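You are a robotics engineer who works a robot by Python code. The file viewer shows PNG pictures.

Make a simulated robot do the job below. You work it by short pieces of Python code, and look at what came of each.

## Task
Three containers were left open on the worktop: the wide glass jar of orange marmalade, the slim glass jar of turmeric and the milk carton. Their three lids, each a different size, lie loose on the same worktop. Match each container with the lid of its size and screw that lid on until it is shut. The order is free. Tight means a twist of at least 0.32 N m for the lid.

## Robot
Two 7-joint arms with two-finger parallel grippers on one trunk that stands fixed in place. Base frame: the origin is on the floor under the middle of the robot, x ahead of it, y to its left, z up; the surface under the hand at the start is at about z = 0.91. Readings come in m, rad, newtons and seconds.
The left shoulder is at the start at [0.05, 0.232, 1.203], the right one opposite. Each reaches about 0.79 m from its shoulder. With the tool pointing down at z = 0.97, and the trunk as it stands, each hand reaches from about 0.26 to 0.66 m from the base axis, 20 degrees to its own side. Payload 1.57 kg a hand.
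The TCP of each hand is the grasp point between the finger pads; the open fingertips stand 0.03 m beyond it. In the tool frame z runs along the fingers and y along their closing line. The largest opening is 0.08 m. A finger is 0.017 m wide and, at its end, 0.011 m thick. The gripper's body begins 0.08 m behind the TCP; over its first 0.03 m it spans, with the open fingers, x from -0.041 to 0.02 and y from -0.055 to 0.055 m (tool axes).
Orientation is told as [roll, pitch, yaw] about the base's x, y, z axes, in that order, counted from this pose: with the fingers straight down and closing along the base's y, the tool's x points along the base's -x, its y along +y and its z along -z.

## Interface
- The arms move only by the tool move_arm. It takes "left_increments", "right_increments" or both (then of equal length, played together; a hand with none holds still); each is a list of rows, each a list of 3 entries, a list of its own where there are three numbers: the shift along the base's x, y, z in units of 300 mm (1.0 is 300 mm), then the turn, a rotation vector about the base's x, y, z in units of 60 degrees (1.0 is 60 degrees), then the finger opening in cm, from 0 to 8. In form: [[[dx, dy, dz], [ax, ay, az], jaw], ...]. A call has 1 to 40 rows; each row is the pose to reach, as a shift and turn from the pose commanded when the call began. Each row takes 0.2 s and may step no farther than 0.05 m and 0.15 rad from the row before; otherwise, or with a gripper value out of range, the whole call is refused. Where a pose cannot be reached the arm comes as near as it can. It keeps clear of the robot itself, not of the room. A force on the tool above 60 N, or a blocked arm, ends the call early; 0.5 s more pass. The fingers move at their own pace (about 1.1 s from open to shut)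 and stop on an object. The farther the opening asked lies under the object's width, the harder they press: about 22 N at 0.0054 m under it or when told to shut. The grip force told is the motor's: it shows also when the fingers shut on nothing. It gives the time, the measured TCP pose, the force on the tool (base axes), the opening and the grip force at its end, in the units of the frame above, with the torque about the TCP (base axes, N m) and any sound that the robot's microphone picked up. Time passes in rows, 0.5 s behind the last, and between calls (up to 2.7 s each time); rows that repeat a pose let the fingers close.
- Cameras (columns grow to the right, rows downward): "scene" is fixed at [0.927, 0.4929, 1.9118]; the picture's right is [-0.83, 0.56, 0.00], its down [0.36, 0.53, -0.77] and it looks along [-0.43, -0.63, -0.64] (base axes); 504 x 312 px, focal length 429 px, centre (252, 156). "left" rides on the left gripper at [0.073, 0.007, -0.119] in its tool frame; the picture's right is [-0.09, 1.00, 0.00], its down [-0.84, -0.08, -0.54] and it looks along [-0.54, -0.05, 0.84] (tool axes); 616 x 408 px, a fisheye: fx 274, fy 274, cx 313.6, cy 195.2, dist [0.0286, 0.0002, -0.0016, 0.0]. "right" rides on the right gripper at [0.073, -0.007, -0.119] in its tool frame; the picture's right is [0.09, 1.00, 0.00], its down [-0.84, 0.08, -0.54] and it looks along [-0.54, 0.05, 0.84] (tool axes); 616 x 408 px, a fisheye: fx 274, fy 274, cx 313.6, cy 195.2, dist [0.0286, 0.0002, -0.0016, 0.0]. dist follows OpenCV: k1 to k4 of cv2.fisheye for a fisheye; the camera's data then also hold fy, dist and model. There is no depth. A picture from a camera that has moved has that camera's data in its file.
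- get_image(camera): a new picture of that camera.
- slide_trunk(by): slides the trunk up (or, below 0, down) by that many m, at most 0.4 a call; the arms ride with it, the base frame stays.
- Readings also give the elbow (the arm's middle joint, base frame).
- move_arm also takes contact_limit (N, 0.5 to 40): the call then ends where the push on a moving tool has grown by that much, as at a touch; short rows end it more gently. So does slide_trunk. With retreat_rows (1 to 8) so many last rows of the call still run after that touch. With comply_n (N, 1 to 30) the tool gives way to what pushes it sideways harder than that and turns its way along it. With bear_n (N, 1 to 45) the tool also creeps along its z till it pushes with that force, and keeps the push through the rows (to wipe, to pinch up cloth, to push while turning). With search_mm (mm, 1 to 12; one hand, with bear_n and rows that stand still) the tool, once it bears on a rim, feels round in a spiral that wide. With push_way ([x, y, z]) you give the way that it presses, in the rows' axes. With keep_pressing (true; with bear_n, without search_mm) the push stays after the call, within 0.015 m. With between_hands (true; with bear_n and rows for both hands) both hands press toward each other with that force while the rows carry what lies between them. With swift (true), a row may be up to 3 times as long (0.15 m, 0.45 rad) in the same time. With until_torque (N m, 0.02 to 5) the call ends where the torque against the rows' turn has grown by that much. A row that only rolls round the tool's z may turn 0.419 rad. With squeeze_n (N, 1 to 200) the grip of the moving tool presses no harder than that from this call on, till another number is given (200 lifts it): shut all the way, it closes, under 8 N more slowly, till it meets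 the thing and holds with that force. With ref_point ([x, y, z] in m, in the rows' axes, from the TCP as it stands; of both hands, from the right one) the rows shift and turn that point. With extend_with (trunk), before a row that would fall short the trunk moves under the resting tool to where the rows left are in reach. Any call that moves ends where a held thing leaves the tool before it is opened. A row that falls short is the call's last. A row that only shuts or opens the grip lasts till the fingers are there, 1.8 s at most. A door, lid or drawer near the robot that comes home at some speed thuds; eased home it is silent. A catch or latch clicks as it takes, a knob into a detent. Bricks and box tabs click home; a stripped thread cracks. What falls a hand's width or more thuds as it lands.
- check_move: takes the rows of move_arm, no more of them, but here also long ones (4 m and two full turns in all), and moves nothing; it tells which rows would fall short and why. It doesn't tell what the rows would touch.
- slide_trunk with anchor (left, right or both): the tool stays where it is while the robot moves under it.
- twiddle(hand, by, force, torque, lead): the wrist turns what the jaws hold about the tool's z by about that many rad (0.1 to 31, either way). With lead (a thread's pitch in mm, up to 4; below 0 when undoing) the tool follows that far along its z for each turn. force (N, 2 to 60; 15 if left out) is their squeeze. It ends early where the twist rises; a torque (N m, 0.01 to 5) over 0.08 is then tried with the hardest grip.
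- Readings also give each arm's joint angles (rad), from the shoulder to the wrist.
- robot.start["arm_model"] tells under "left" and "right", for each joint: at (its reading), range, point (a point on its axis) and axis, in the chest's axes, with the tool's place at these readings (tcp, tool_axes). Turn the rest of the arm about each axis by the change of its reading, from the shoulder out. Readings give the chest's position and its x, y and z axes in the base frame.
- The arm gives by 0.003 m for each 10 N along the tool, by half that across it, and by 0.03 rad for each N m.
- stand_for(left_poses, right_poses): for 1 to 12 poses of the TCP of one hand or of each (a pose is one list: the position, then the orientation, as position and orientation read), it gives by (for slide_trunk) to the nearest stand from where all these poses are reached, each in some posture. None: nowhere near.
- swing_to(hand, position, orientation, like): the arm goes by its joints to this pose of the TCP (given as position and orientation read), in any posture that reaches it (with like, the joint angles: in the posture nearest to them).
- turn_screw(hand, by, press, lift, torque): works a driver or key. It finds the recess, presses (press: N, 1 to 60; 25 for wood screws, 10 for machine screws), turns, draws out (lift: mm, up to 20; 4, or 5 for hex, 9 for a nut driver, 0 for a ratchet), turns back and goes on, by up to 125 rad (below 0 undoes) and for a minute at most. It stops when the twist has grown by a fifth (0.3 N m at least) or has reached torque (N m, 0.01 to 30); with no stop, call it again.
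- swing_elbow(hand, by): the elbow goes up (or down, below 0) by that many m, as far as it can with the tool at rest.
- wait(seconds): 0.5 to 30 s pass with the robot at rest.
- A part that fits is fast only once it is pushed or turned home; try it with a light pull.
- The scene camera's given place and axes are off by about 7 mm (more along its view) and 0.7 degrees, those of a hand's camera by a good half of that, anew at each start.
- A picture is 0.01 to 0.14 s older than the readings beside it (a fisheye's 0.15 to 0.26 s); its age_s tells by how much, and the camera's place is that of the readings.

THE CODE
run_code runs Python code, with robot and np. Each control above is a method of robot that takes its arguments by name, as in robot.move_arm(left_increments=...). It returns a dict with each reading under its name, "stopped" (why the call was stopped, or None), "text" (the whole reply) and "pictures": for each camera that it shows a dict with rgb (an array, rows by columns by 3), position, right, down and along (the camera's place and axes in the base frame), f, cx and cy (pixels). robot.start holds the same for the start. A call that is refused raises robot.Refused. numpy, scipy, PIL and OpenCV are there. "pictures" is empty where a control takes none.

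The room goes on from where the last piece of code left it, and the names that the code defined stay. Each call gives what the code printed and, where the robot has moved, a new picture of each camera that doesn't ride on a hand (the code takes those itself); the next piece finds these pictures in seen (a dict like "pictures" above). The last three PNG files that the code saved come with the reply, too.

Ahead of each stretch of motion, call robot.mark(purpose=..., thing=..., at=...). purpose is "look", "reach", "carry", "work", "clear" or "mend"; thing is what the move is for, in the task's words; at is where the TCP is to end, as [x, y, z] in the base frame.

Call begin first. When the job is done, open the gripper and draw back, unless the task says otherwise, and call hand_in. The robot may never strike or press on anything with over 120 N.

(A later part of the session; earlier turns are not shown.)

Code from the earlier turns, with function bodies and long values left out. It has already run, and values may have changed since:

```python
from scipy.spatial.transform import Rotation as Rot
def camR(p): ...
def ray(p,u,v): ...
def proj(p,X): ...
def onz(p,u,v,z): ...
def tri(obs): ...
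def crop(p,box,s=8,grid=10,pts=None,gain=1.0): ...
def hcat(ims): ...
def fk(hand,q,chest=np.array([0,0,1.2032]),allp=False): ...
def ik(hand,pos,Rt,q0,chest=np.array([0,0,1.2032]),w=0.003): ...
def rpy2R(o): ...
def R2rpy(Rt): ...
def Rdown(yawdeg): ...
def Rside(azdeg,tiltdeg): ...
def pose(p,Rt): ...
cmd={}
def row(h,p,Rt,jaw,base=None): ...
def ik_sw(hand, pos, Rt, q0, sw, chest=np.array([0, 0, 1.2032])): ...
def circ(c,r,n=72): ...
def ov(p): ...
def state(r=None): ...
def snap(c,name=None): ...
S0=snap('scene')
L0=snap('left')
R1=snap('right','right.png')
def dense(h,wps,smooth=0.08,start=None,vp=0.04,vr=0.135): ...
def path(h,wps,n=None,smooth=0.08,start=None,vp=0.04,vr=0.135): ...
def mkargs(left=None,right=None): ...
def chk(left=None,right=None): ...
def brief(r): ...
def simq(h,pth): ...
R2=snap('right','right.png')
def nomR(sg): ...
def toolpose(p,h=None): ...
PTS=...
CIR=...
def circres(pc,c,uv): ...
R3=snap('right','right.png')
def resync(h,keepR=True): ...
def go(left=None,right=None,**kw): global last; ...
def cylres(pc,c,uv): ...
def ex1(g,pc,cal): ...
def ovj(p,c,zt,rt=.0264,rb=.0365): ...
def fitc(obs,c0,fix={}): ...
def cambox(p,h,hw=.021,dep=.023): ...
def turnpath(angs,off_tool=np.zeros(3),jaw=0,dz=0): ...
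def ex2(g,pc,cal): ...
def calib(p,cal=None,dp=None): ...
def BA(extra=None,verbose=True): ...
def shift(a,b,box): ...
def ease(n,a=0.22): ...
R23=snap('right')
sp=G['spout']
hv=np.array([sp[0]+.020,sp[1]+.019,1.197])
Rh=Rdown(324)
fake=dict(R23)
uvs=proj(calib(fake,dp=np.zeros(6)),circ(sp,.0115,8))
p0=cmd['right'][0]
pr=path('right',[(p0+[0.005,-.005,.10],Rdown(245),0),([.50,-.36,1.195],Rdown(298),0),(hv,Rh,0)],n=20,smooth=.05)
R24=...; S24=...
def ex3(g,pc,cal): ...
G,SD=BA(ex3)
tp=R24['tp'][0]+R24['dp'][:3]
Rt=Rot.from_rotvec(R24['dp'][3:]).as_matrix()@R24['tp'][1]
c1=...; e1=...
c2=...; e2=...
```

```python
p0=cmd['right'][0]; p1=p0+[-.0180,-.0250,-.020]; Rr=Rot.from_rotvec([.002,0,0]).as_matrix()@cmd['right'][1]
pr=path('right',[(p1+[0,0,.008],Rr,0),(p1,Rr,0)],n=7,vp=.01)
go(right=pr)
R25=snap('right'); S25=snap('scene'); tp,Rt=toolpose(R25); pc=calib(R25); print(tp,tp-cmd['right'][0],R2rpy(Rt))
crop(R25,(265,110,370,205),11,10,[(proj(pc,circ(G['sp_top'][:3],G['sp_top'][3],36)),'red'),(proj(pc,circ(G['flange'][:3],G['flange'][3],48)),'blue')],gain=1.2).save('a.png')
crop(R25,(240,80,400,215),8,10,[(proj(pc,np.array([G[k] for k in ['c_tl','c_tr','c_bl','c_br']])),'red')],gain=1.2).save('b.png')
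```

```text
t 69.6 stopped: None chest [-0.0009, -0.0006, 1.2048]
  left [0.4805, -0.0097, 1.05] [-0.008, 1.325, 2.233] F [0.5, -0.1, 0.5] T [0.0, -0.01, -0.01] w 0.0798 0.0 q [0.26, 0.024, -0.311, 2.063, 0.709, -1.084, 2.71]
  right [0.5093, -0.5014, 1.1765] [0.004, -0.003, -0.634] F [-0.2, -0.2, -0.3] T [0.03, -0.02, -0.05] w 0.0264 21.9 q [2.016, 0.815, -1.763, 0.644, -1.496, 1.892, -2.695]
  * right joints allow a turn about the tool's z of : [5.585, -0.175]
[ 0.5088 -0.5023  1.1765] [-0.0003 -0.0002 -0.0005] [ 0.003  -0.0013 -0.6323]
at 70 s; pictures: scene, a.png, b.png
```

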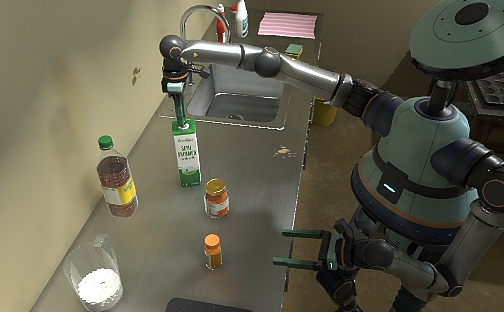

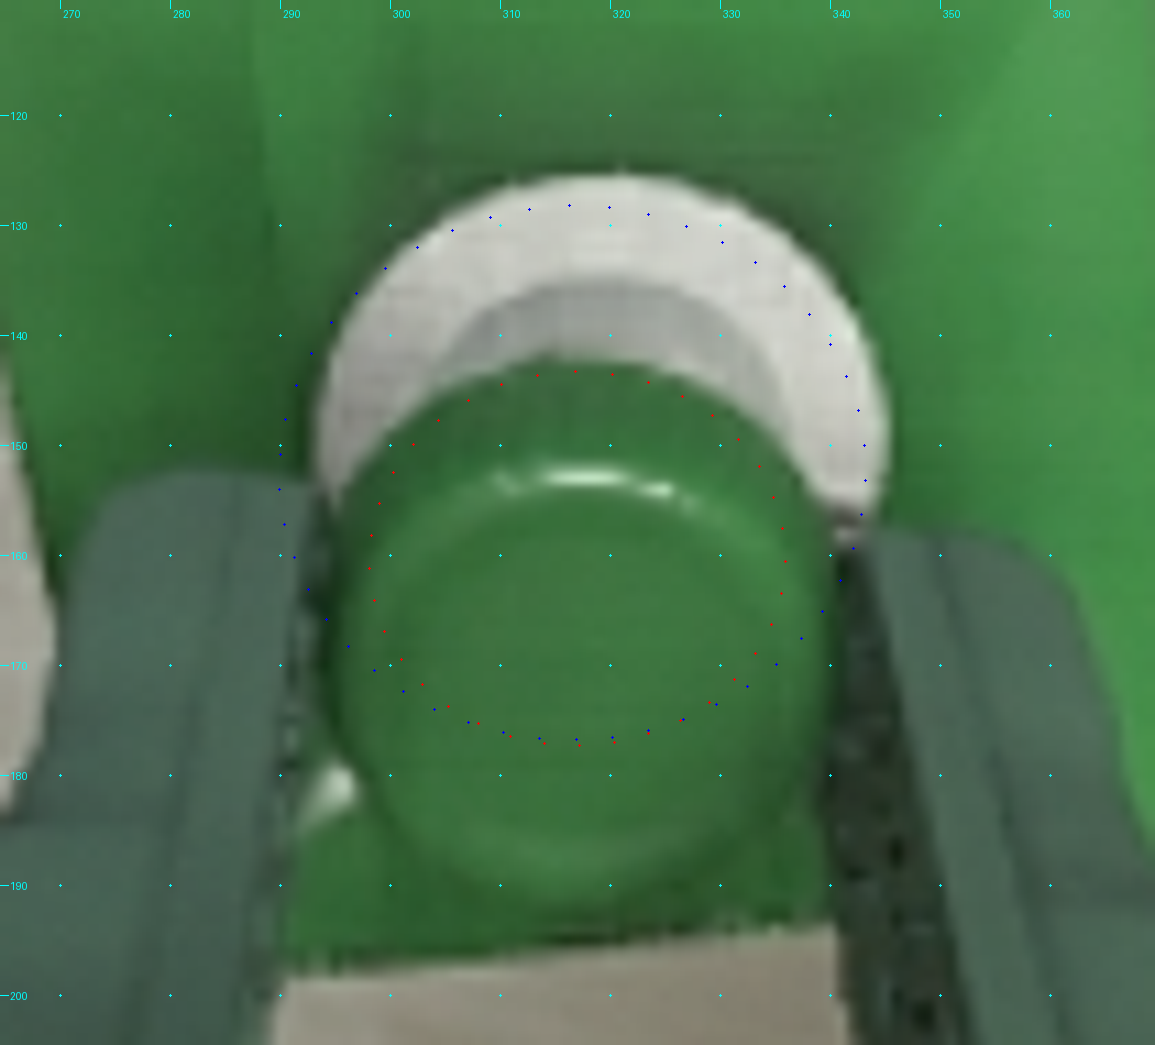

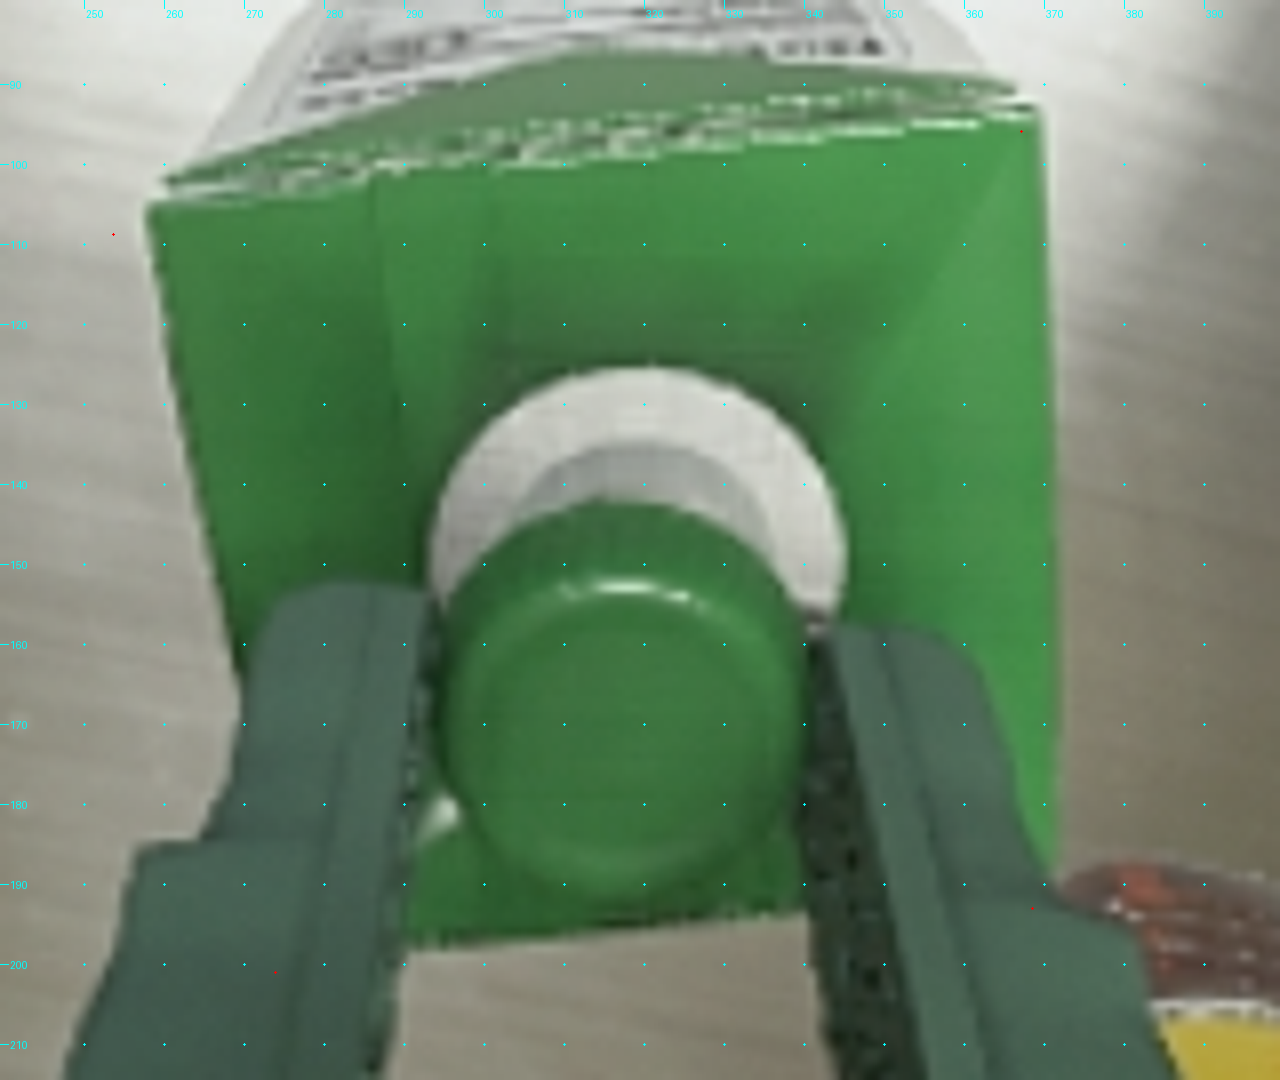

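```python
last=robot.wait(seconds=0.5); brief(last)
R26=snap('right'); S26=snap('scene'); tp,Rt=toolpose(R26); pc=calib(R26); print(tp,tp-cmd['right'][0],R2rpy(Rt)); print(shift(R25,R26,(255,85,375,140)))
crop(R26,(250,80,380,205),11,10,[(proj(pc,circ(G['sp_top'][:3],G['sp_top'][3],36)),'red'),(proj(pc,circ(G['flange'][:3],G['flange'][3],48)),'blue')],gain=1.2).save('a.png')
```

```text
t 70.1 stopped: None chest [-0.0009, -0.0005, 1.2048]
  left [0.4805, -0.0096, 1.05] [-0.004, 1.327, 2.233] F [-0.5, 0.4, -0.7] T [-0.04, 0.01, 0.04] w 0.0798 0.0 q [0.26, 0.024, -0.311, 2.063, 0.709, -1.084, 2.71]
  right [0.5096, -0.5011, 1.1766] [0.004, -0.003, -0.634] F [0.3, 0.5, -0.7] T [-0.02, 0.02, 0.03] w 0.0264 22.3 q [2.016, 0.813, -1.763, 0.642, -1.496, 1.892, -2.697]
  * left_mean force : [0.21, 0.11, 0.04]
  * right_mean force : [-0.33, 0.33, 0.12]
[ 0.509  -0.5021  1.1767] [-0.      0.     -0.0003] [ 0.003  -0.0013 -0.6317]
(array([-0.014 ,  1.2762], dtype=float32), 0.9863565863553735)
at 70 s; pictures: scene, a.png
```

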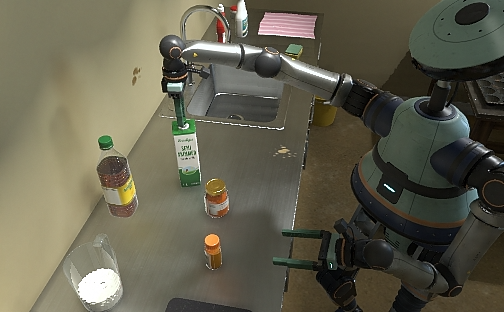

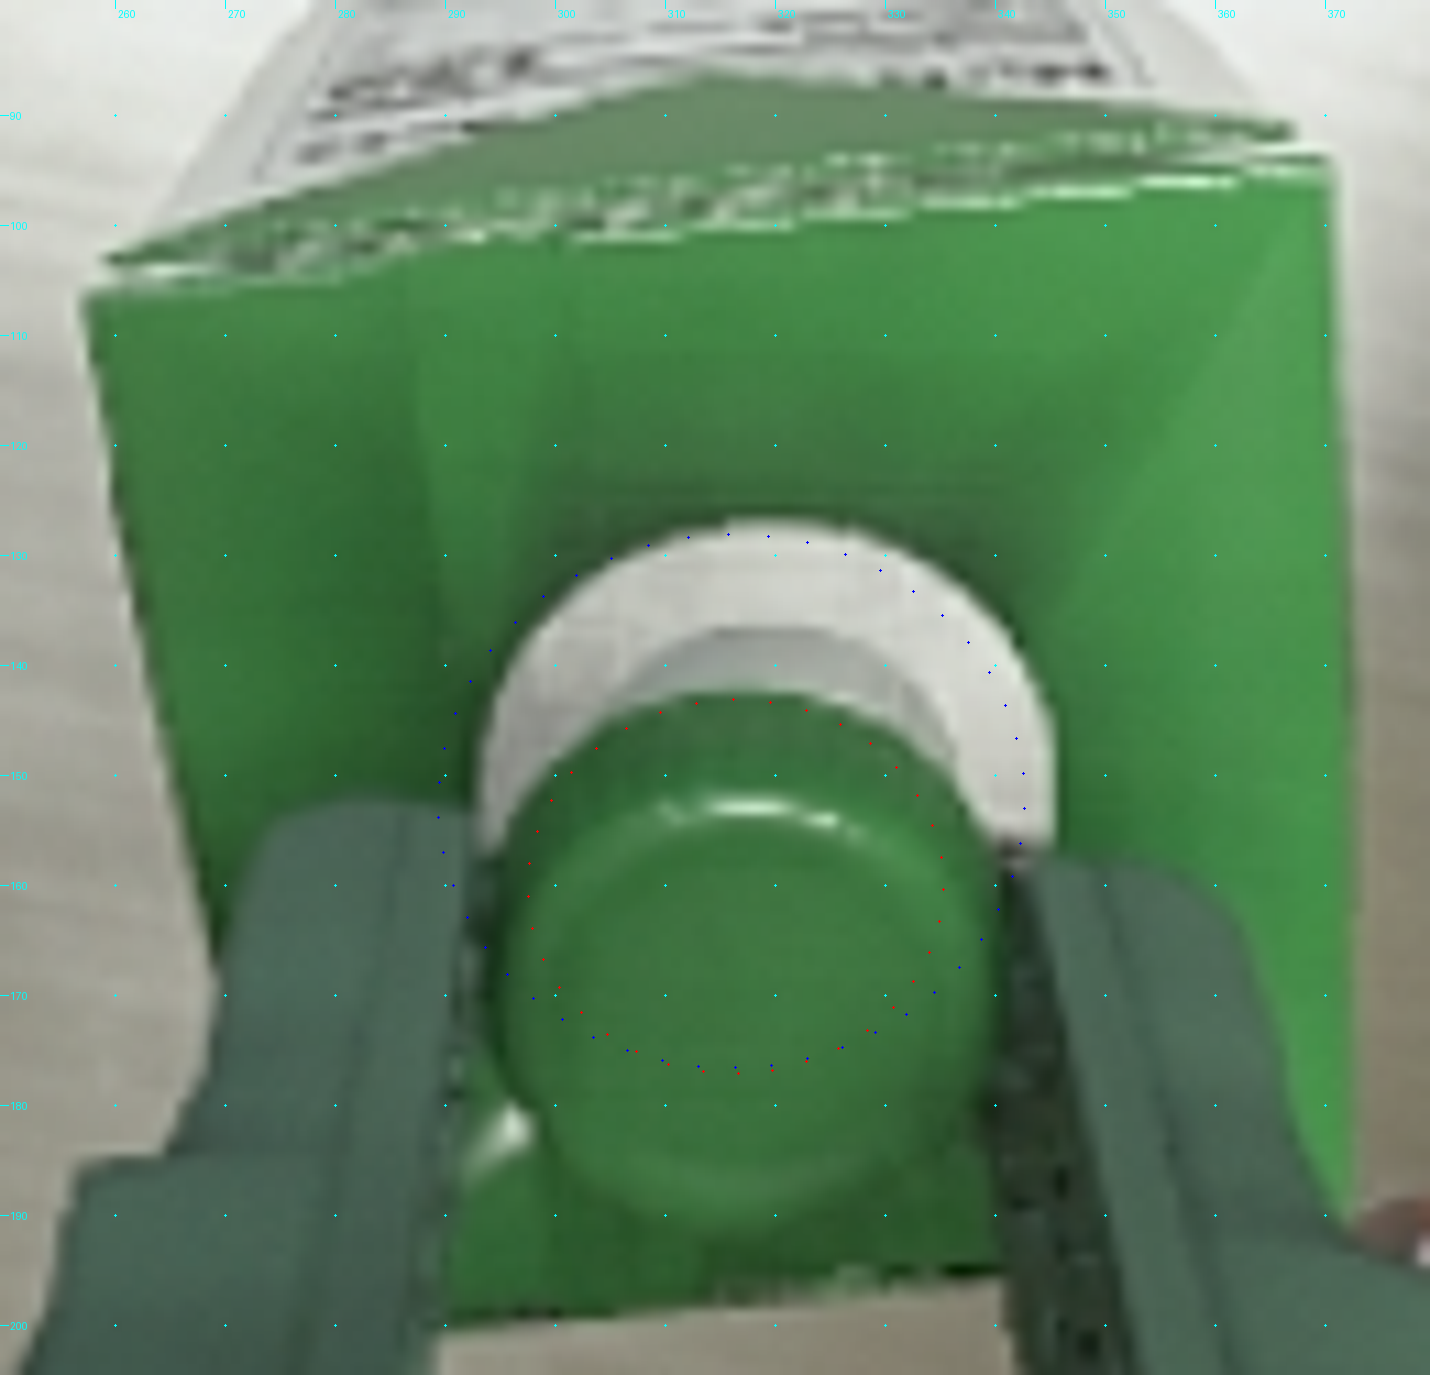

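```python
for k in PTS: PTS[k]=[o for o in PTS[k] if o[0] is not R24]
for k in CIR: CIR[k]=(CIR[k][0],[o for o in CIR[k][1] if o[0] is not R24])
R2['tp']=(R2['tp'][0]+[0,0,.003],R2['tp'][1]); R3['tp']=(R3['tp'][0]+[0,0,-.002],R3['tp'][1]); R2['dp']*=0; R3['dp']*=0
PTS['c_br'].append((R26,256.7,106.3)); PTS['c_tr'].append((R26,370.7,94.5))
uvF=[(292.8,152),(345.8,151),(319,126.5),(297,138.3),(306,130),(332,129.7),(341.5,138)]
CIR['flange'][1].append((R26,uvF))
G,SD=BA(ex3,False); print(G['sp_top'],G['flange'],SD['flange'],R26['dp'],[G[k] for k in ['c_tl','c_tr','c_bl','c_br']])
pc=calib(R26); tp=R26['tp'][0]+R26['dp'][:3]; Rt=Rot.from_rotvec(R26['dp'][3:]).as_matrix()@R26['tp'][1]
c1,e1=fitc([(R26,[(293.7,170),(340.6,168),(317,192),(298,183),(306,189.5),(329,189),(336.5,181.5)])],np.r_[tp[:2],1.175,.013],{2:tp[2]-.0215})
c2,e2=fitc([(R26,[(317,142),(324,142.7),(331,146),(337,152.5),(308,143.7),(300,149)])],np.r_[tp[:2],1.165,.013],{2:tp[2]-.0318,3:.0135})
print(Rt.T@(c1[:3]-tp),c1[3],e1,Rt.T@(c2[:3]-tp),e2)
print('flange - cap bottom',G['flange'][:3]-c2[:3],Rt.T@(G['flange'][:3]-c2[:3]))
```

```text
left [-0.0001  0.0033  0.0017 -0.0074  0.0036  0.0083  0.0032 -0.0024 -0.0008 -0.0006] [0.0003 0.0005 0.0008 0.0031 0.0031 0.0014 0.0031 0.0024 0.003  0.0026]
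right [-0.0018 -0.0029  0.0067 -0.0006  0.0018  0.0004  0.002   0.0022 -0.0004 -0.0009] [0.0003 0.0005 0.0009 0.0028 0.003  0.0013 0.0031 0.0023 0.003  0.0025]
scene [-0.0019  0.0008  0.0054 -0.0063 -0.0019  0.0022  0.0097  0.      0.0006 -0.0021] [0.0043 0.0043 0.0088 0.0046 0.0045 0.0036 0.0073 0.0084 0.0056 0.0057]
dp [0.0004 0.0002 0.0002 0.0005 0.0004 0.0007]
[ 0.5072 -0.4988  1.1429  0.0114] [ 0.5072 -0.4988  1.1322  0.0165] [0.0006 0.0007 0.0009 0.0002] [-0.0003  0.     -0.0001 -0.      0.0001  0.0002] [array([ 0.552 , -0.4851,  1.1301]), array([ 0.4908, -0.4549,  1.1306]), array([ 0.5241, -0.5452,  1.1303]), array([ 0.4632, -0.5158,  1.1289])]
[-0.1661  0.0255  0.0218] 0.16356136581786676 8.470738696967631 [0.0014 0.0001 0.0318] 0.13114559418513108
flange - cap bottom [-0.0006  0.0022 -0.0126] [0.0018 0.0014 0.0126]
at 70 s; pictures: none, as the robot has not moved
```

```python
p0=cmd['right'][0]; x,y=p0[:2]+[-.0004,.0021]; Rr=cmd['right'][1]
pr=[([x,y,z],Rr,0) for z in [p0[2]-.0003,1.1755]+list(np.arange(1.174,1.162,-.0013))]
go(right=pr,contact_limit=4)
R27=snap('right'); S27=snap('scene'); print(cmd['right'][0],x,y)
crop(R27,(245,80,385,210),7,10,gain=1.2).save('a.png')
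```

```text
t 72.1 stopped: stopped in row 8 (right hand): the force on the tool changed by as much as was asked; the commanded pose now lies on the row's line, as far along as the tool got chest [-0.0009, -0.0006, 1.2048]
  left [0.4805, -0.0096, 1.05] [-0.004, 1.327, 2.233] F [-0.3, 0.3, 0.8] T [0.01, 0.06, 0.02] w 0.0798 0.0 q [0.26, 0.024, -0.311, 2.063, 0.709, -1.084, 2.71]
  right [0.5083, -0.4999, 1.1696] [0.002, -0.004, -0.634] F [0.0, -0.7, 0.6] T [-0.05, -0.01, -0.05] w 0.0264 21.8 q [2.007, 0.838, -1.759, 0.698, -1.492, 1.88, -2.663]
  * right joints allow a turn about the tool's z of : [5.585, -0.349]
  * stopped in row 8 (right hand) : the force on the tool changed by as much as was asked; the commanded pose now lies on the row's line, as far along as the tool got
[ 0.5078 -0.5     1.1695] 0.5086537571238405 -0.49999703765761017
at 72 s; pictures: scene, a.png
```

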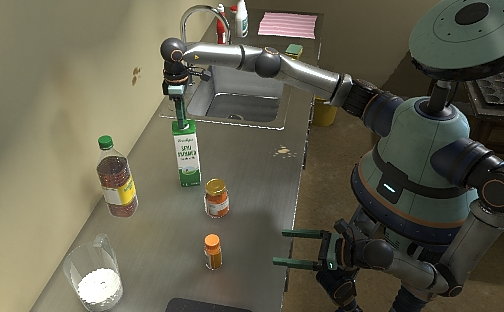

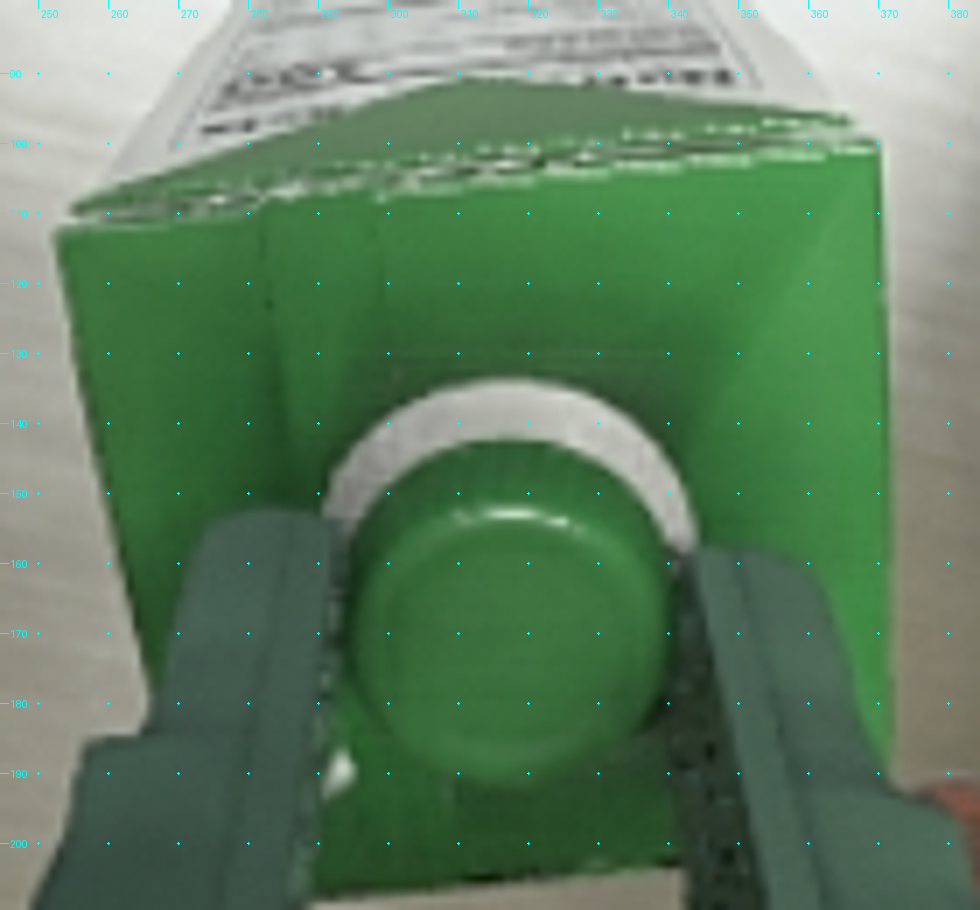

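```python
cmd['right']=[np.array([x,y,1.1696]),Rr,0]; offC=np.array([.0014,0,0])
robot.mark(purpose='work',thing='green cap on the milk carton',at=[.507,-.498,1.167])
steps=np.r_[.1,.2,[.26]*13,.2,.13,.08]; print(steps.sum())
chk(right=turnpath(np.linspace(0,5.4,21)[1:],offC))
go(right=turnpath(np.cumsum(steps),offC),bear_n=10,until_torque=0.18)
R28=snap('right'); S28=snap('scene'); print(cmd['right'][0],shift(S27,S28,(172,140,202,188)))
crop(R28,(225,70,405,220),6,10,[(proj(calib(R28),np.array([G[k] for k in ['c_tl','c_tr','c_bl','c_br']])),'red')],gain=1.2).save('a.png')
```

```text
4.09
check: right hand would fall short: row 12, 13, 14, 15, 16, 17, 18, 19, 20 (row 12: joint 7 at its end (1 is at the shoulder); short by 0.002 m and 2.67 rad; another posture of the arm reaches the last pose; with extend_with the robot looks for a place from which the rows are in reach)
t 76.1 stopped: None chest [-0.0018, 0.0011, 1.2046]
  left [0.4797, -0.0081, 1.0502] [-0.007, 1.327, 2.231] F [-0.1, 0.3, 0.3] T [0.04, 0.0, -0.04] w 0.0798 0.0 q [0.26, 0.024, -0.311, 2.063, 0.709, -1.084, 2.71]
  right [0.5072, -0.4952, 1.1675] [-0.003, -0.003, 1.572] F [0.3, -0.8, 10.6] T [-0.07, -0.02, 0.01] w 0.0264 22.0 q [1.984, 0.855, -1.709, 0.73, -1.518, 1.887, 1.435]
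  * right joints allow a turn about the tool's z of : [1.571, -4.363]
[ 0.5064 -0.4955  1.1665] (array([-0.001 ,  0.0112], dtype=float32), 0.9997121713286933)
at 76 s; pictures: scene, a.png
```

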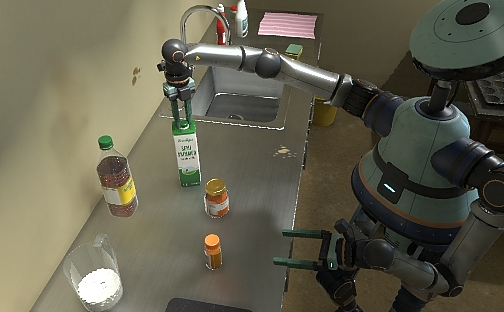

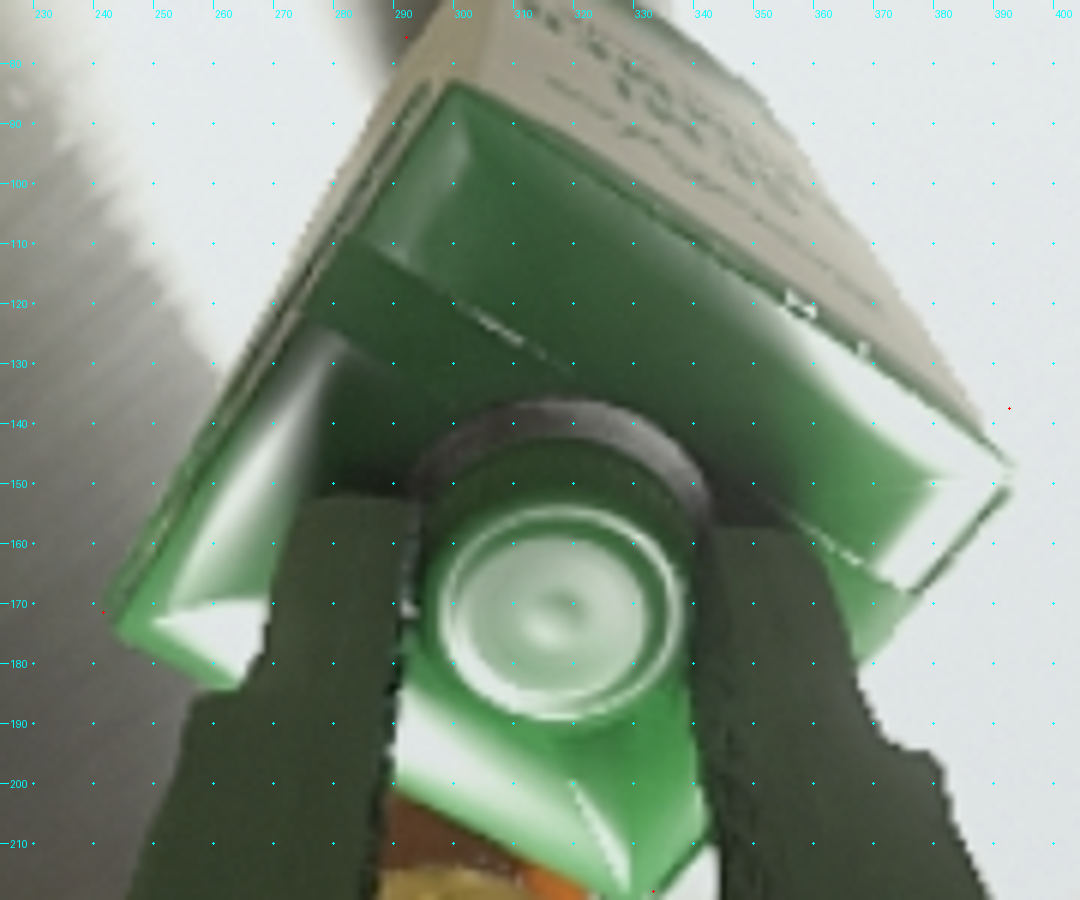

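```python
go(right=turnpath(np.linspace(0,0.8,17)[1:],offC),bear_n=16,until_torque=0.42)
R29=snap('right'); S29=snap('scene'); print(cmd['right'][0],shift(S27,S29,(172,140,202,188)))
hcat([crop(R29,(225,70,405,230),5,10,[(proj(calib(R29),np.array([G[k] for k in ['c_tl','c_tr','c_bl','c_br']])),'red')],gain=1.2),crop(S27,(160,95,210,195),7,0),crop(S29,(160,95,210,195),7,0)]).save('a.png')
```

```text
t 80.4 stopped: None chest [-0.0015, 0.0021, 1.2045]
  left [0.4792, -0.0092, 1.0512] [-0.007, 1.327, 2.231] F [0.5, 1.0, -0.8] T [0.0, 0.04, -0.01] w 0.0798 0.1 q [0.26, 0.023, -0.311, 2.063, 0.709, -1.084, 2.71]
  right [0.5082, -0.4948, 1.1648] [-0.003, -0.01, 0.781] F [-0.3, -0.4, 17.1] T [-0.07, 0.03, 0.28] w 0.0264 21.9 q [1.977, 0.857, -1.698, 0.733, -1.522, 1.881, 2.229]
  * right joints allow a turn about the tool's z of : [0.698, -5.236]
[ 0.5079 -0.4946  1.1645] (array([0.1483, 0.493 ], dtype=float32), 0.8736513343833291)
at 80 s; pictures: scene, a.png
```

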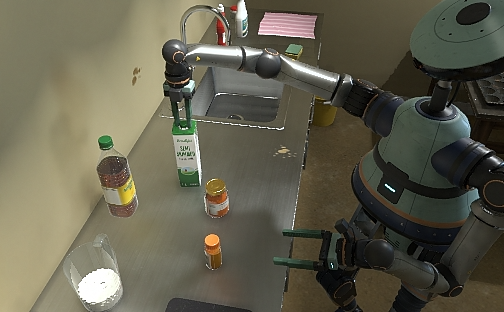

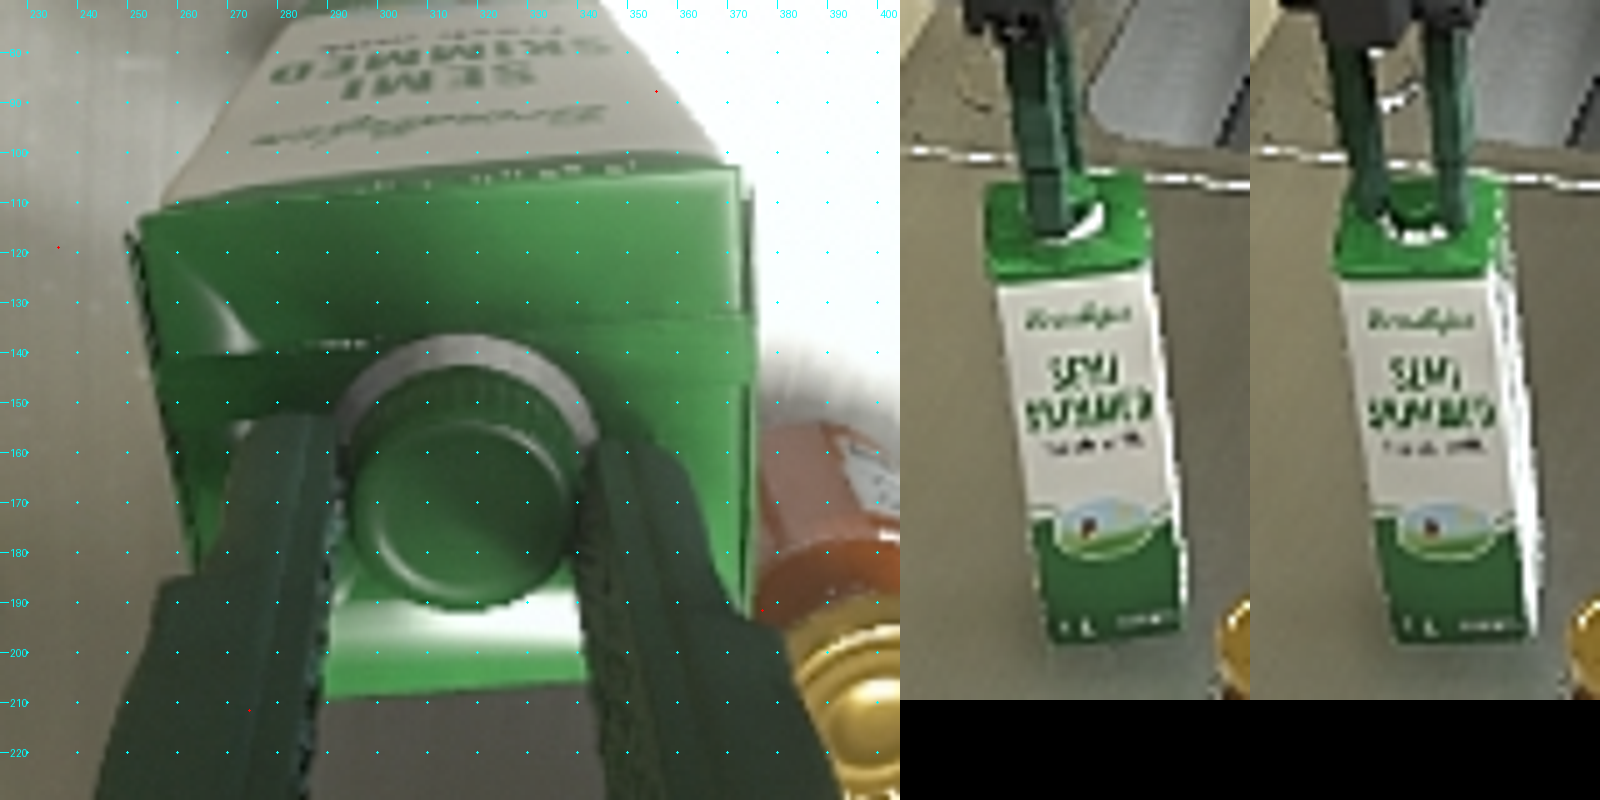

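```python
go(right=turnpath(np.r_[.001,.002,.004,.02,.045,.07,.095,.115,.13],offC),bear_n=29)
R30=snap('right'); S30=snap('scene'); print(cmd['right'][0],shift(S29,S30,(172,140,202,188)))
hcat([crop(R29,(240,85,390,220),5,10,gain=1.2),crop(R30,(240,85,390,220),5,10,gain=1.2),crop(S30,(160,95,210,195),7,0)]).save('a.png')
```

```text
t 82.5 stopped: None chest [-0.0023, 0.0022, 1.2051]
  left [0.4787, -0.0088, 1.0515] [-0.009, 1.329, 2.229] F [-0.3, 0.0, 0.8] T [-0.03, 0.02, 0.0] w 0.0798 0.0 q [0.26, 0.023, -0.311, 2.063, 0.709, -1.084, 2.71]
  right [0.5092, -0.4942, 1.1629] [-0.007, -0.008, 0.648] F [0.3, -3.3, 26.7] T [-0.12, -0.01, 0.21] w 0.0264 21.9 q [1.969, 0.862, -1.695, 0.745, -1.525, 1.873, 2.368]
  * right joints allow a turn about the tool's z of : [0.524, -5.411]
[ 0.5084 -0.4941  1.162 ] (array([0.0459, 0.0067], dtype=float32), 0.9992920342923847)
at 82 s; pictures: scene, a.png
```

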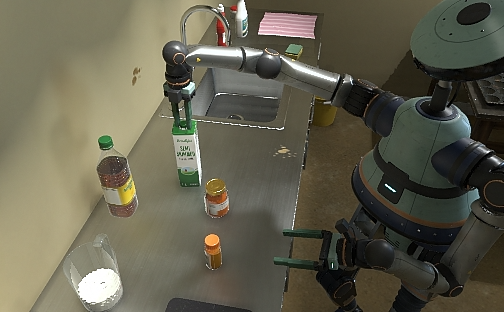

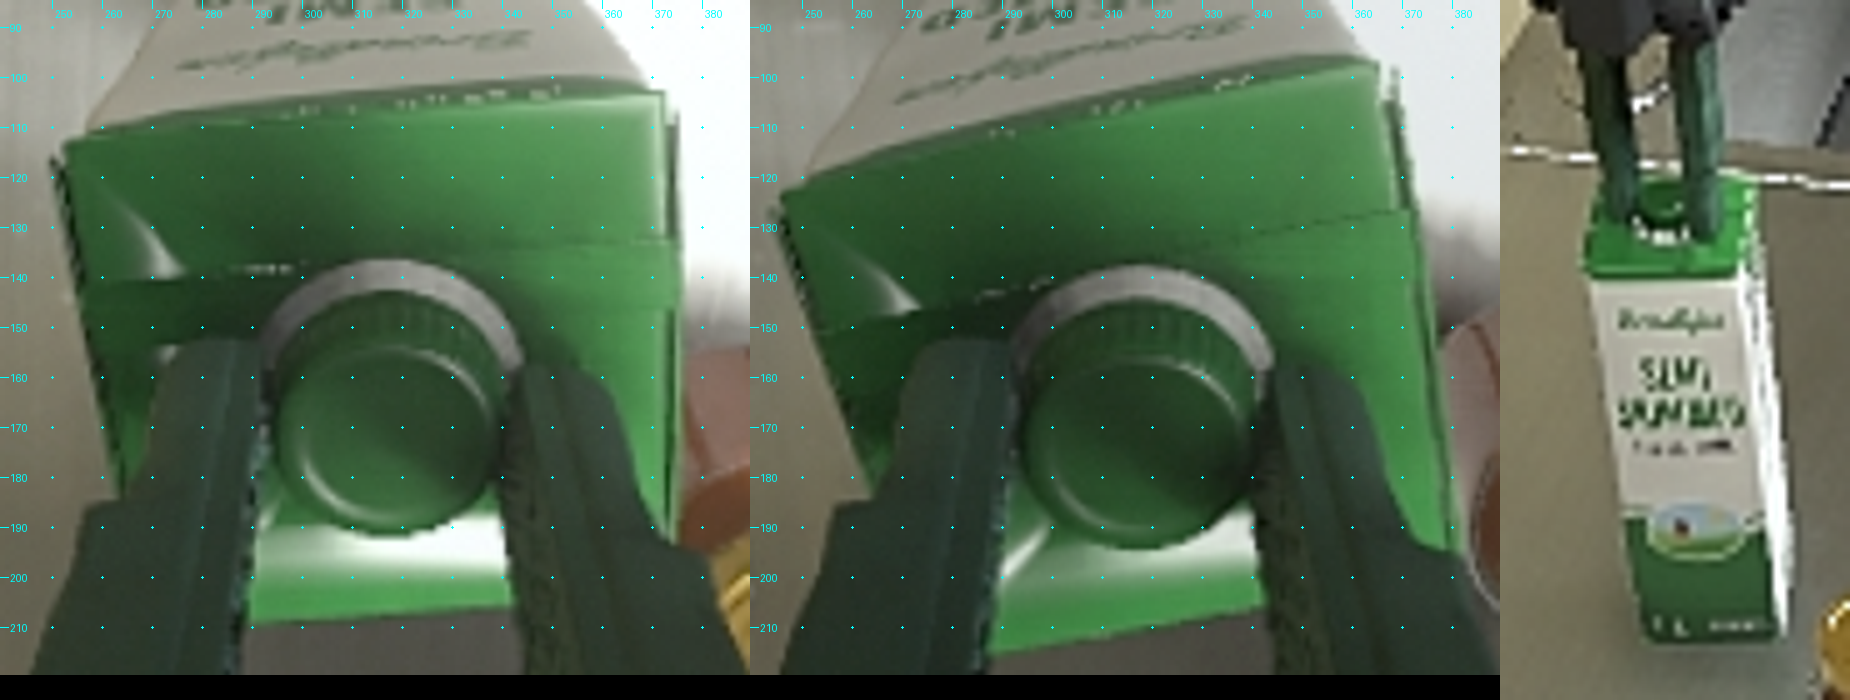

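```python
pc=calib(R30); zt=1.130
cs=[onz(pc,245.5,123,zt),onz(pc,365,96.5,zt)]; d=cs[1]-cs[0]; print(cs,np.degrees(np.arctan2(d[1],d[0])))
d0=G['c_br']-G['c_bl']; d1=G['c_tr']-G['c_tl']; print('orig',np.degrees(np.arctan2(d0[1],d0[0])),np.degrees(np.arctan2(d1[1],d1[0])),np.linalg.norm(d1),np.linalg.norm(G['c_tl']-G['c_bl']))
qS=np.array([1.15,-0.3,-1.6,0.9,2.0,0.05,2.3])
for c in [(.46,-.43),(.42,-.42),(.39,-.41),(.40,-.39),(.37,-.39),(.39,-.37),(.35,-.41)]:
    for az in [-72,-82,-92]:
        Rt=Rside(az,8); p=np.r_[c,1.065]-.028*Rt[:,2]
        q,e=ik('left',p,Rt,qS,w=.001)
        t=robot.check_move(left_increments=[row('left',p-.09*Rt[:,2],Rt,8),row('left',p,Rt,8)])['text'] if e<.01 else ''
        print(c,az,q.round(2),round(e,4),t[:150])
```

```text
[array([ 0.5153, -0.5412,  1.13  ]), array([ 0.461 , -0.5035,  1.13  ])] 145.20003789038876
orig 154.21086862758034 153.75967310329864 0.06826991919723051 0.06629690793387918
(0.46, -0.43) -72 [ 1.31 -0.4  -1.65  0.94  2.86  0.1   1.65] 0.0325 
(0.46, -0.43) -82 [ 1.29 -0.4  -1.57  0.85  2.51 -0.14  1.92] 0.0353 
(0.46, -0.43) -92 [ 1.31 -0.4  -1.57  0.77  2.77 -0.33  1.65] 0.0471 
(0.42, -0.42) -72 [ 1.32 -0.4  -1.7   1.06  2.86  0.21  1.69] 0.0153 
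(0.42, -0.42) -82 [ 1.27 -0.4  -1.57  0.94  2.07 -0.1   2.34] 0.0132 
(0.42, -0.42) -92 [ 1.29 -0.4  -1.57  0.84  2.71 -0.32  1.7 ] 0.0235 
(0.39, -0.41) -72 [ 1.38 -0.4  -1.78  1.17  2.86  0.34  1.79] 0.0055 left hand would fall short: row 1, 2 (row 1: the arm would meet the robot's body; short by 0.18 m and 0.209 rad; another posture of the arm reaches th
(0.39, -0.41) -82 [ 1.39 -0.4  -1.76  1.05  2.2   0.06  2.42] 0.0 left hand would fall short: row 2 (row 2: the arm would meet the robot's body; short by 0.02 m and 0.0 rad; another posture of the arm reaches the las
(0.39, -0.41) -92 [ 1.27 -0.4  -1.57  0.89  2.63 -0.3   1.76] 0.005 left hand would fall short: row 2 (row 2: the arm would meet the robot's body; short by 0.051 m and 0.0 rad; the last pose is in reach with the trunk 
(0.4, -0.39) -72 [ 1.56 -0.39 -1.94  1.23  2.75  0.39  2.17] 0.0 left hand would fall short: row 1, 2 (row 1: the arm would meet the robot's body; short by 0.172 m and 0.209 rad; another posture of the arm reaches t
(0.4, -0.39) -82 [ 1.39 -0.32 -1.74  1.12  2.19  0.05  2.42] 0.0 left hand would fall short: row 2 (row 2: the arm would meet the robot's body; short by 0.008 m and 0.0 rad; another posture of the arm reaches the la
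(0.4, -0.39) -92 [ 1.14 -0.37 -1.34  0.92  2.14 -0.42  2.  ] 0.0 left hand would fall short: row 2 (row 2: the arm would meet the robot's body; short by 0.033 m and 0.0 rad; another posture of the arm reaches the la
(0.37, -0.39) -72 [ 1.57 -0.39 -1.94  1.33  2.84  0.49  2.09] 0.0 left hand would fall short: row 1, 2 (row 1: the arm would meet the robot's body; short by 0.154 m and 0.175 rad; another posture of the arm reaches t
(0.37, -0.39) -82 [ 1.5  -0.33 -1.87  1.24  2.42  0.21  2.35] 0.0 left hand would fall short: row 1, 2 (row 1: the arm would meet the robot's body; short by 0.047 m and 0.087 rad; another posture of the arm reaches t
(0.37, -0.39) -92 [ 1.17 -0.32 -1.45  1.08  2.08 -0.29  2.17] 0.0 left hand would fall short: row 2 (row 2: the arm would meet the robot's body; short by 0.019 m and 0.0 rad; another posture of the arm reaches the la
(0.39, -0.37) -72 [ 1.58 -0.32 -1.95  1.37  2.77  0.46  2.14] 0.0 left hand would fall short: row 1, 2 (row 1: the arm would meet the robot's body; short by 0.129 m and 0.175 rad; another posture of the arm reaches t
(0.39, -0.37) -82 [ 1.46 -0.26 -1.83  1.26  2.32  0.15  2.38] 0.0 every row is in reach
(0.39, -0.37) -92 [ 1.16 -0.26 -1.41  1.09  2.11 -0.35  2.12] 0.0 left hand would fall short: row 2 (row 2: the arm would meet the robot's body; short by 0.005 m and 0.0 rad; another posture of the arm reaches the la
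(0.35, -0.41) -72 [ 1.37 -0.4  -1.8   1.3   2.86  0.46  1.78] 0.0085 left hand would fall short: row 1, 2 (row 1: the arm would meet the robot's body; short by 0.191 m and 0.209 rad; another posture of the arm reaches t
(0.35, -0.41) -82 [ 1.47 -0.4  -1.85  1.21  2.59  0.22  2.16] 0.0 left hand would fall short: row 1, 2 (row 1: the arm would meet the robot's body; short by 0.108 m and 0.192 rad; another posture of the arm reaches t
(0.35, -0.41) -92 [ 1.19 -0.38 -1.5   1.05  2.06 -0.24  2.23] 0.0 left hand would fall short: row 2 (row 2: the arm would meet the robot's body; short by 0.031 m and 0.0 rad; another posture of the arm reaches the la
at 82 s; pictures: scene
```

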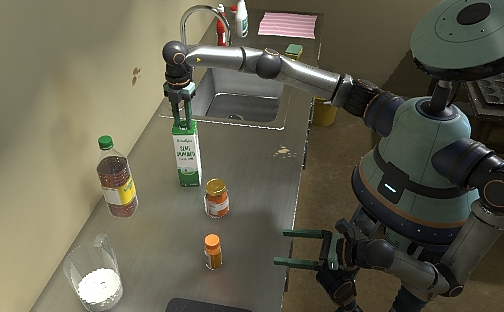

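```python
resync('left'); p0=cmd['right'][0]; yaw0=np.degrees(R2rpy(cmd['right'][1])[2]); print(p0,yaw0)
for c in [(.40,-.36),(.40,-.345),(.395,-.33)]:
  for az in [-80,-85]:
    for z,tilt in [(1.06,8),(1.06,3)]:
        Rt=Rside(az,tilt); p=np.r_[c,z]-.024*Rt[:,2]
        pl=path('left',[(p-.07*Rt[:,2],Rt,8)],n=14)
        pl+=path('left',[(p+.008*Rt[:,2],Rt,8)],n=6,start=pl[-1])
        print(c,az,z,tilt,robot.check_move(**mkargs(pl))['text'][:130])
```

```text
[ 0.5084 -0.4941  1.162 ] 37.128235247570565
(0.4, -0.36) -80 1.06 8 every row is in reach
(0.4, -0.36) -80 1.06 3 every row is in reach
(0.4, -0.36) -85 1.06 8 every row is in reach
(0.4, -0.36) -85 1.06 3 every row is in reach
(0.4, -0.345) -80 1.06 8 every row is in reach
(0.4, -0.345) -80 1.06 3 every row is in reach
(0.4, -0.345) -85 1.06 8 every row is in reach
(0.4, -0.345) -85 1.06 3 every row is in reach
(0.395, -0.33) -80 1.06 8 every row is in reach
(0.395, -0.33) -80 1.06 3 every row is in reach
(0.395, -0.33) -85 1.06 8 every row is in reach
(0.395, -0.33) -85 1.06 3 every row is in reach
at 82 s; pictures: scene
```

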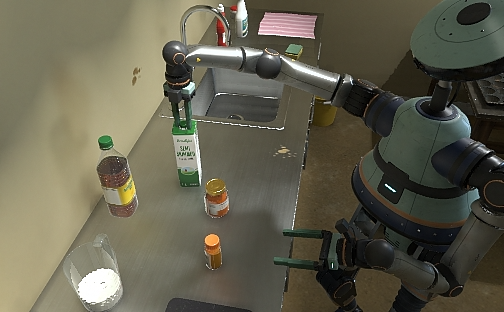

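```python
cc=np.array([.40,-.36]); Rc_=Rside(-82,5); plc=np.r_[cc,1.06]-.020*Rc_[:,2]
zc=p0[2]+.019
pr=path('right',[(np.r_[p0[:2],zc],Rdown(yaw0),0),([.42,-.455,zc],Rdown(yaw0+22),0),(np.r_[cc,zc],Rdown(yaw0+42),0)],n=17,smooth=.035,vp=.02)
pl=path('left',[(plc-.075*Rc_[:,2],Rc_,8)],n=17)
print([round(float(np.linalg.norm(w[0][:2]-[.505,-.334])-.0365-.048),3) for w in pr]); print(np.array([w[0] for w in pr[:6]]))
robot.mark(purpose='carry',thing='milk carton to the left hand, which is to hold it',at=[.40,-.36,1.165])
if chk(pl,pr):
    go(pl,pr)
    R31=snap('right','right.png'); L31=snap('left','left.png')
```

```text
[0.076, 0.076, 0.074, 0.07, 0.065, 0.062, 0.061, 0.061, 0.061, 0.054, 0.044, 0.036, 0.03, 0.026, 0.024, 0.024, 0.024]
[[ 0.5084 -0.4941  1.1641]
 [ 0.5081 -0.494   1.1703]
 [ 0.5055 -0.4928  1.1782]
 [ 0.4943 -0.4879  1.1809]
 [ 0.4797 -0.4814  1.181 ]
 [ 0.4651 -0.4749  1.181 ]]
check: every row is in reach
t 86.7 stopped: None chest [0.0003, -0.0002, 1.205]
  left [0.3894, -0.2671, 1.0674] [0.037, 1.483, 1.749] F [-1.2, 0.2, -0.2] T [-0.01, 0.04, 0.02] w 0.0798 0.1 q [0.745, -0.082, -1.068, 1.548, 1.105, -0.503, 2.723]
  right [0.401, -0.363, 1.1665] [0.011, 0.008, 1.364] F [0.7, 1.0, -8.6] T [0.02, -0.02, -0.01] w 0.0262 21.7 q [2.051, 1.154, -1.606, 1.7, -1.312, 1.955, 2.368]
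  * left joints allow a turn about the tool's z of : [6.283, 0.0]
  * right joints allow a turn about the tool's z of : [0.524, -5.236]
at 87 s; pictures: scene, right.png, left.png
```

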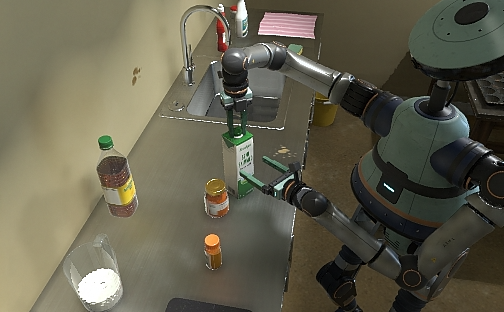

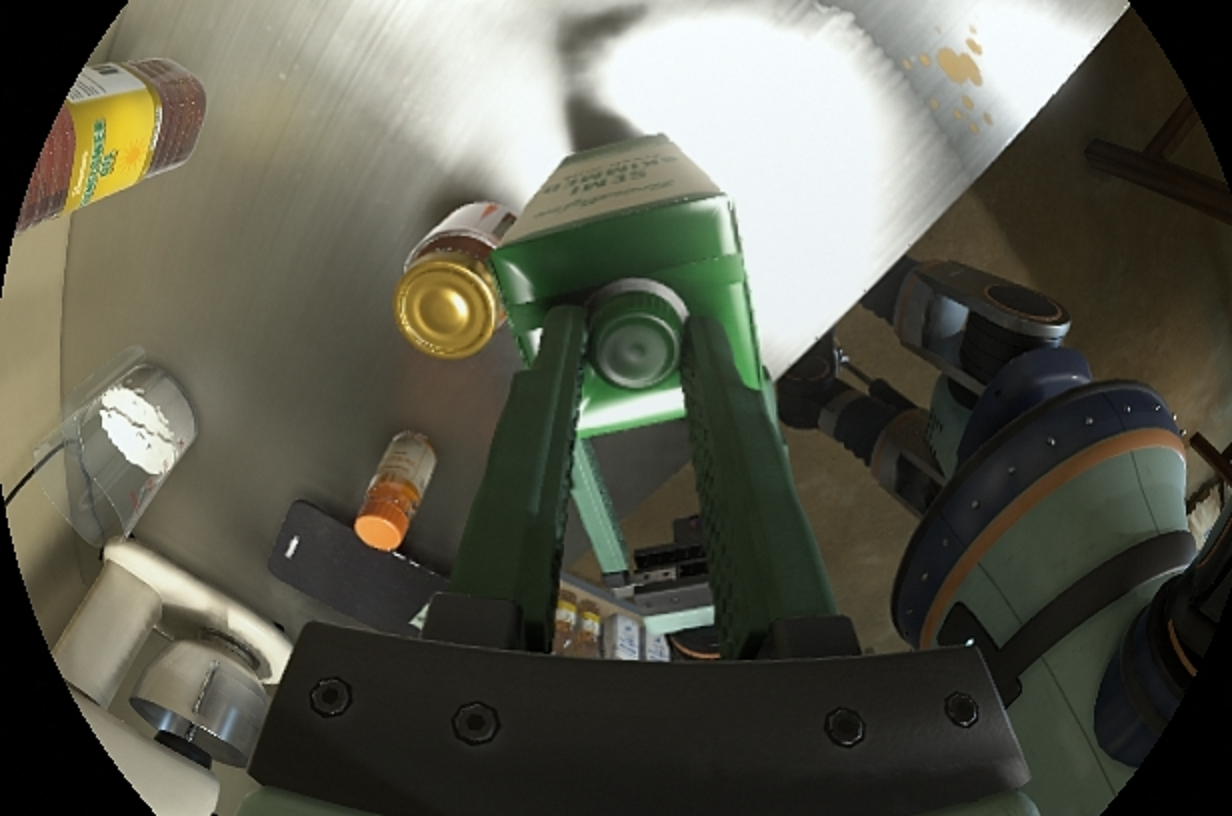

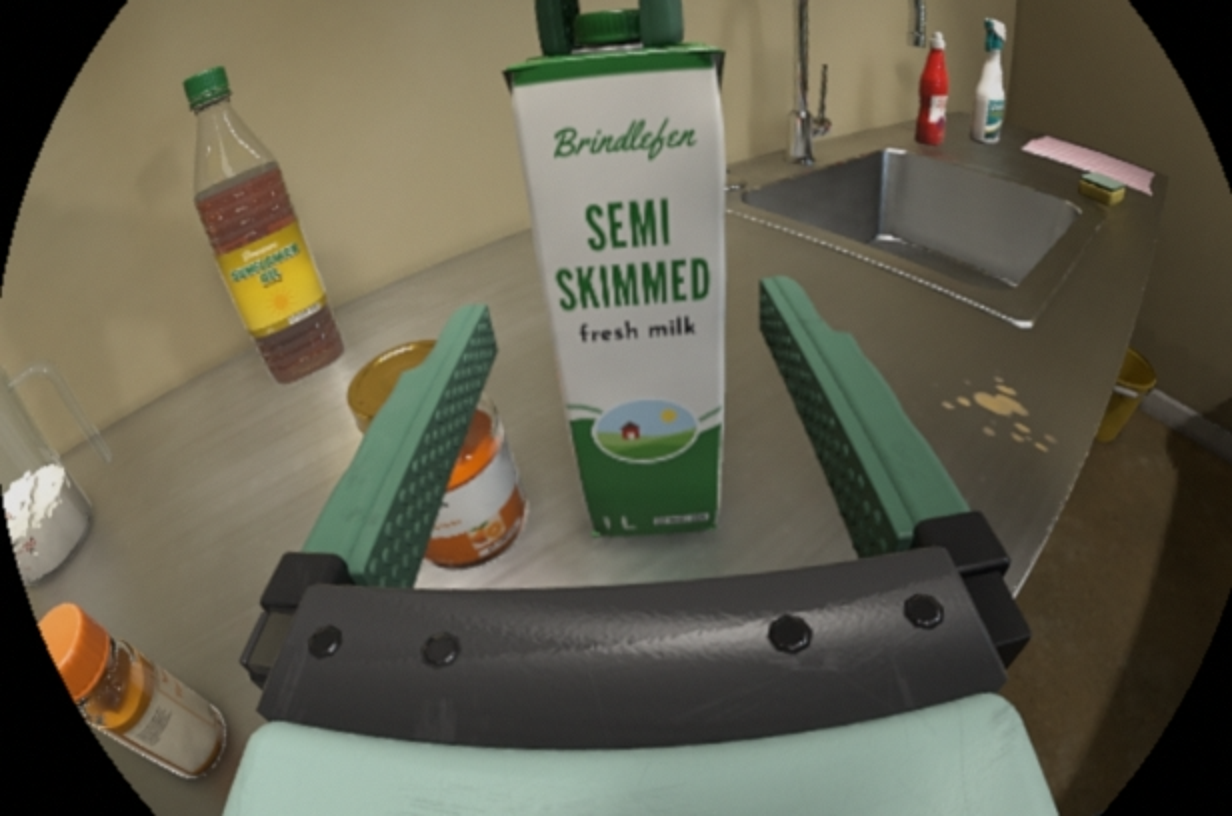

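```python
hcat([crop(L31,(240,0,375,80),7,gain=1.3),crop(L31,(280,220,370,285),7,gain=1.3)]).save('a.png')
crop(R31,(235,85,400,225),7,10,gain=1.2).save('b.png')
```

```text
at 87 s; pictures: a.png, b.png
```

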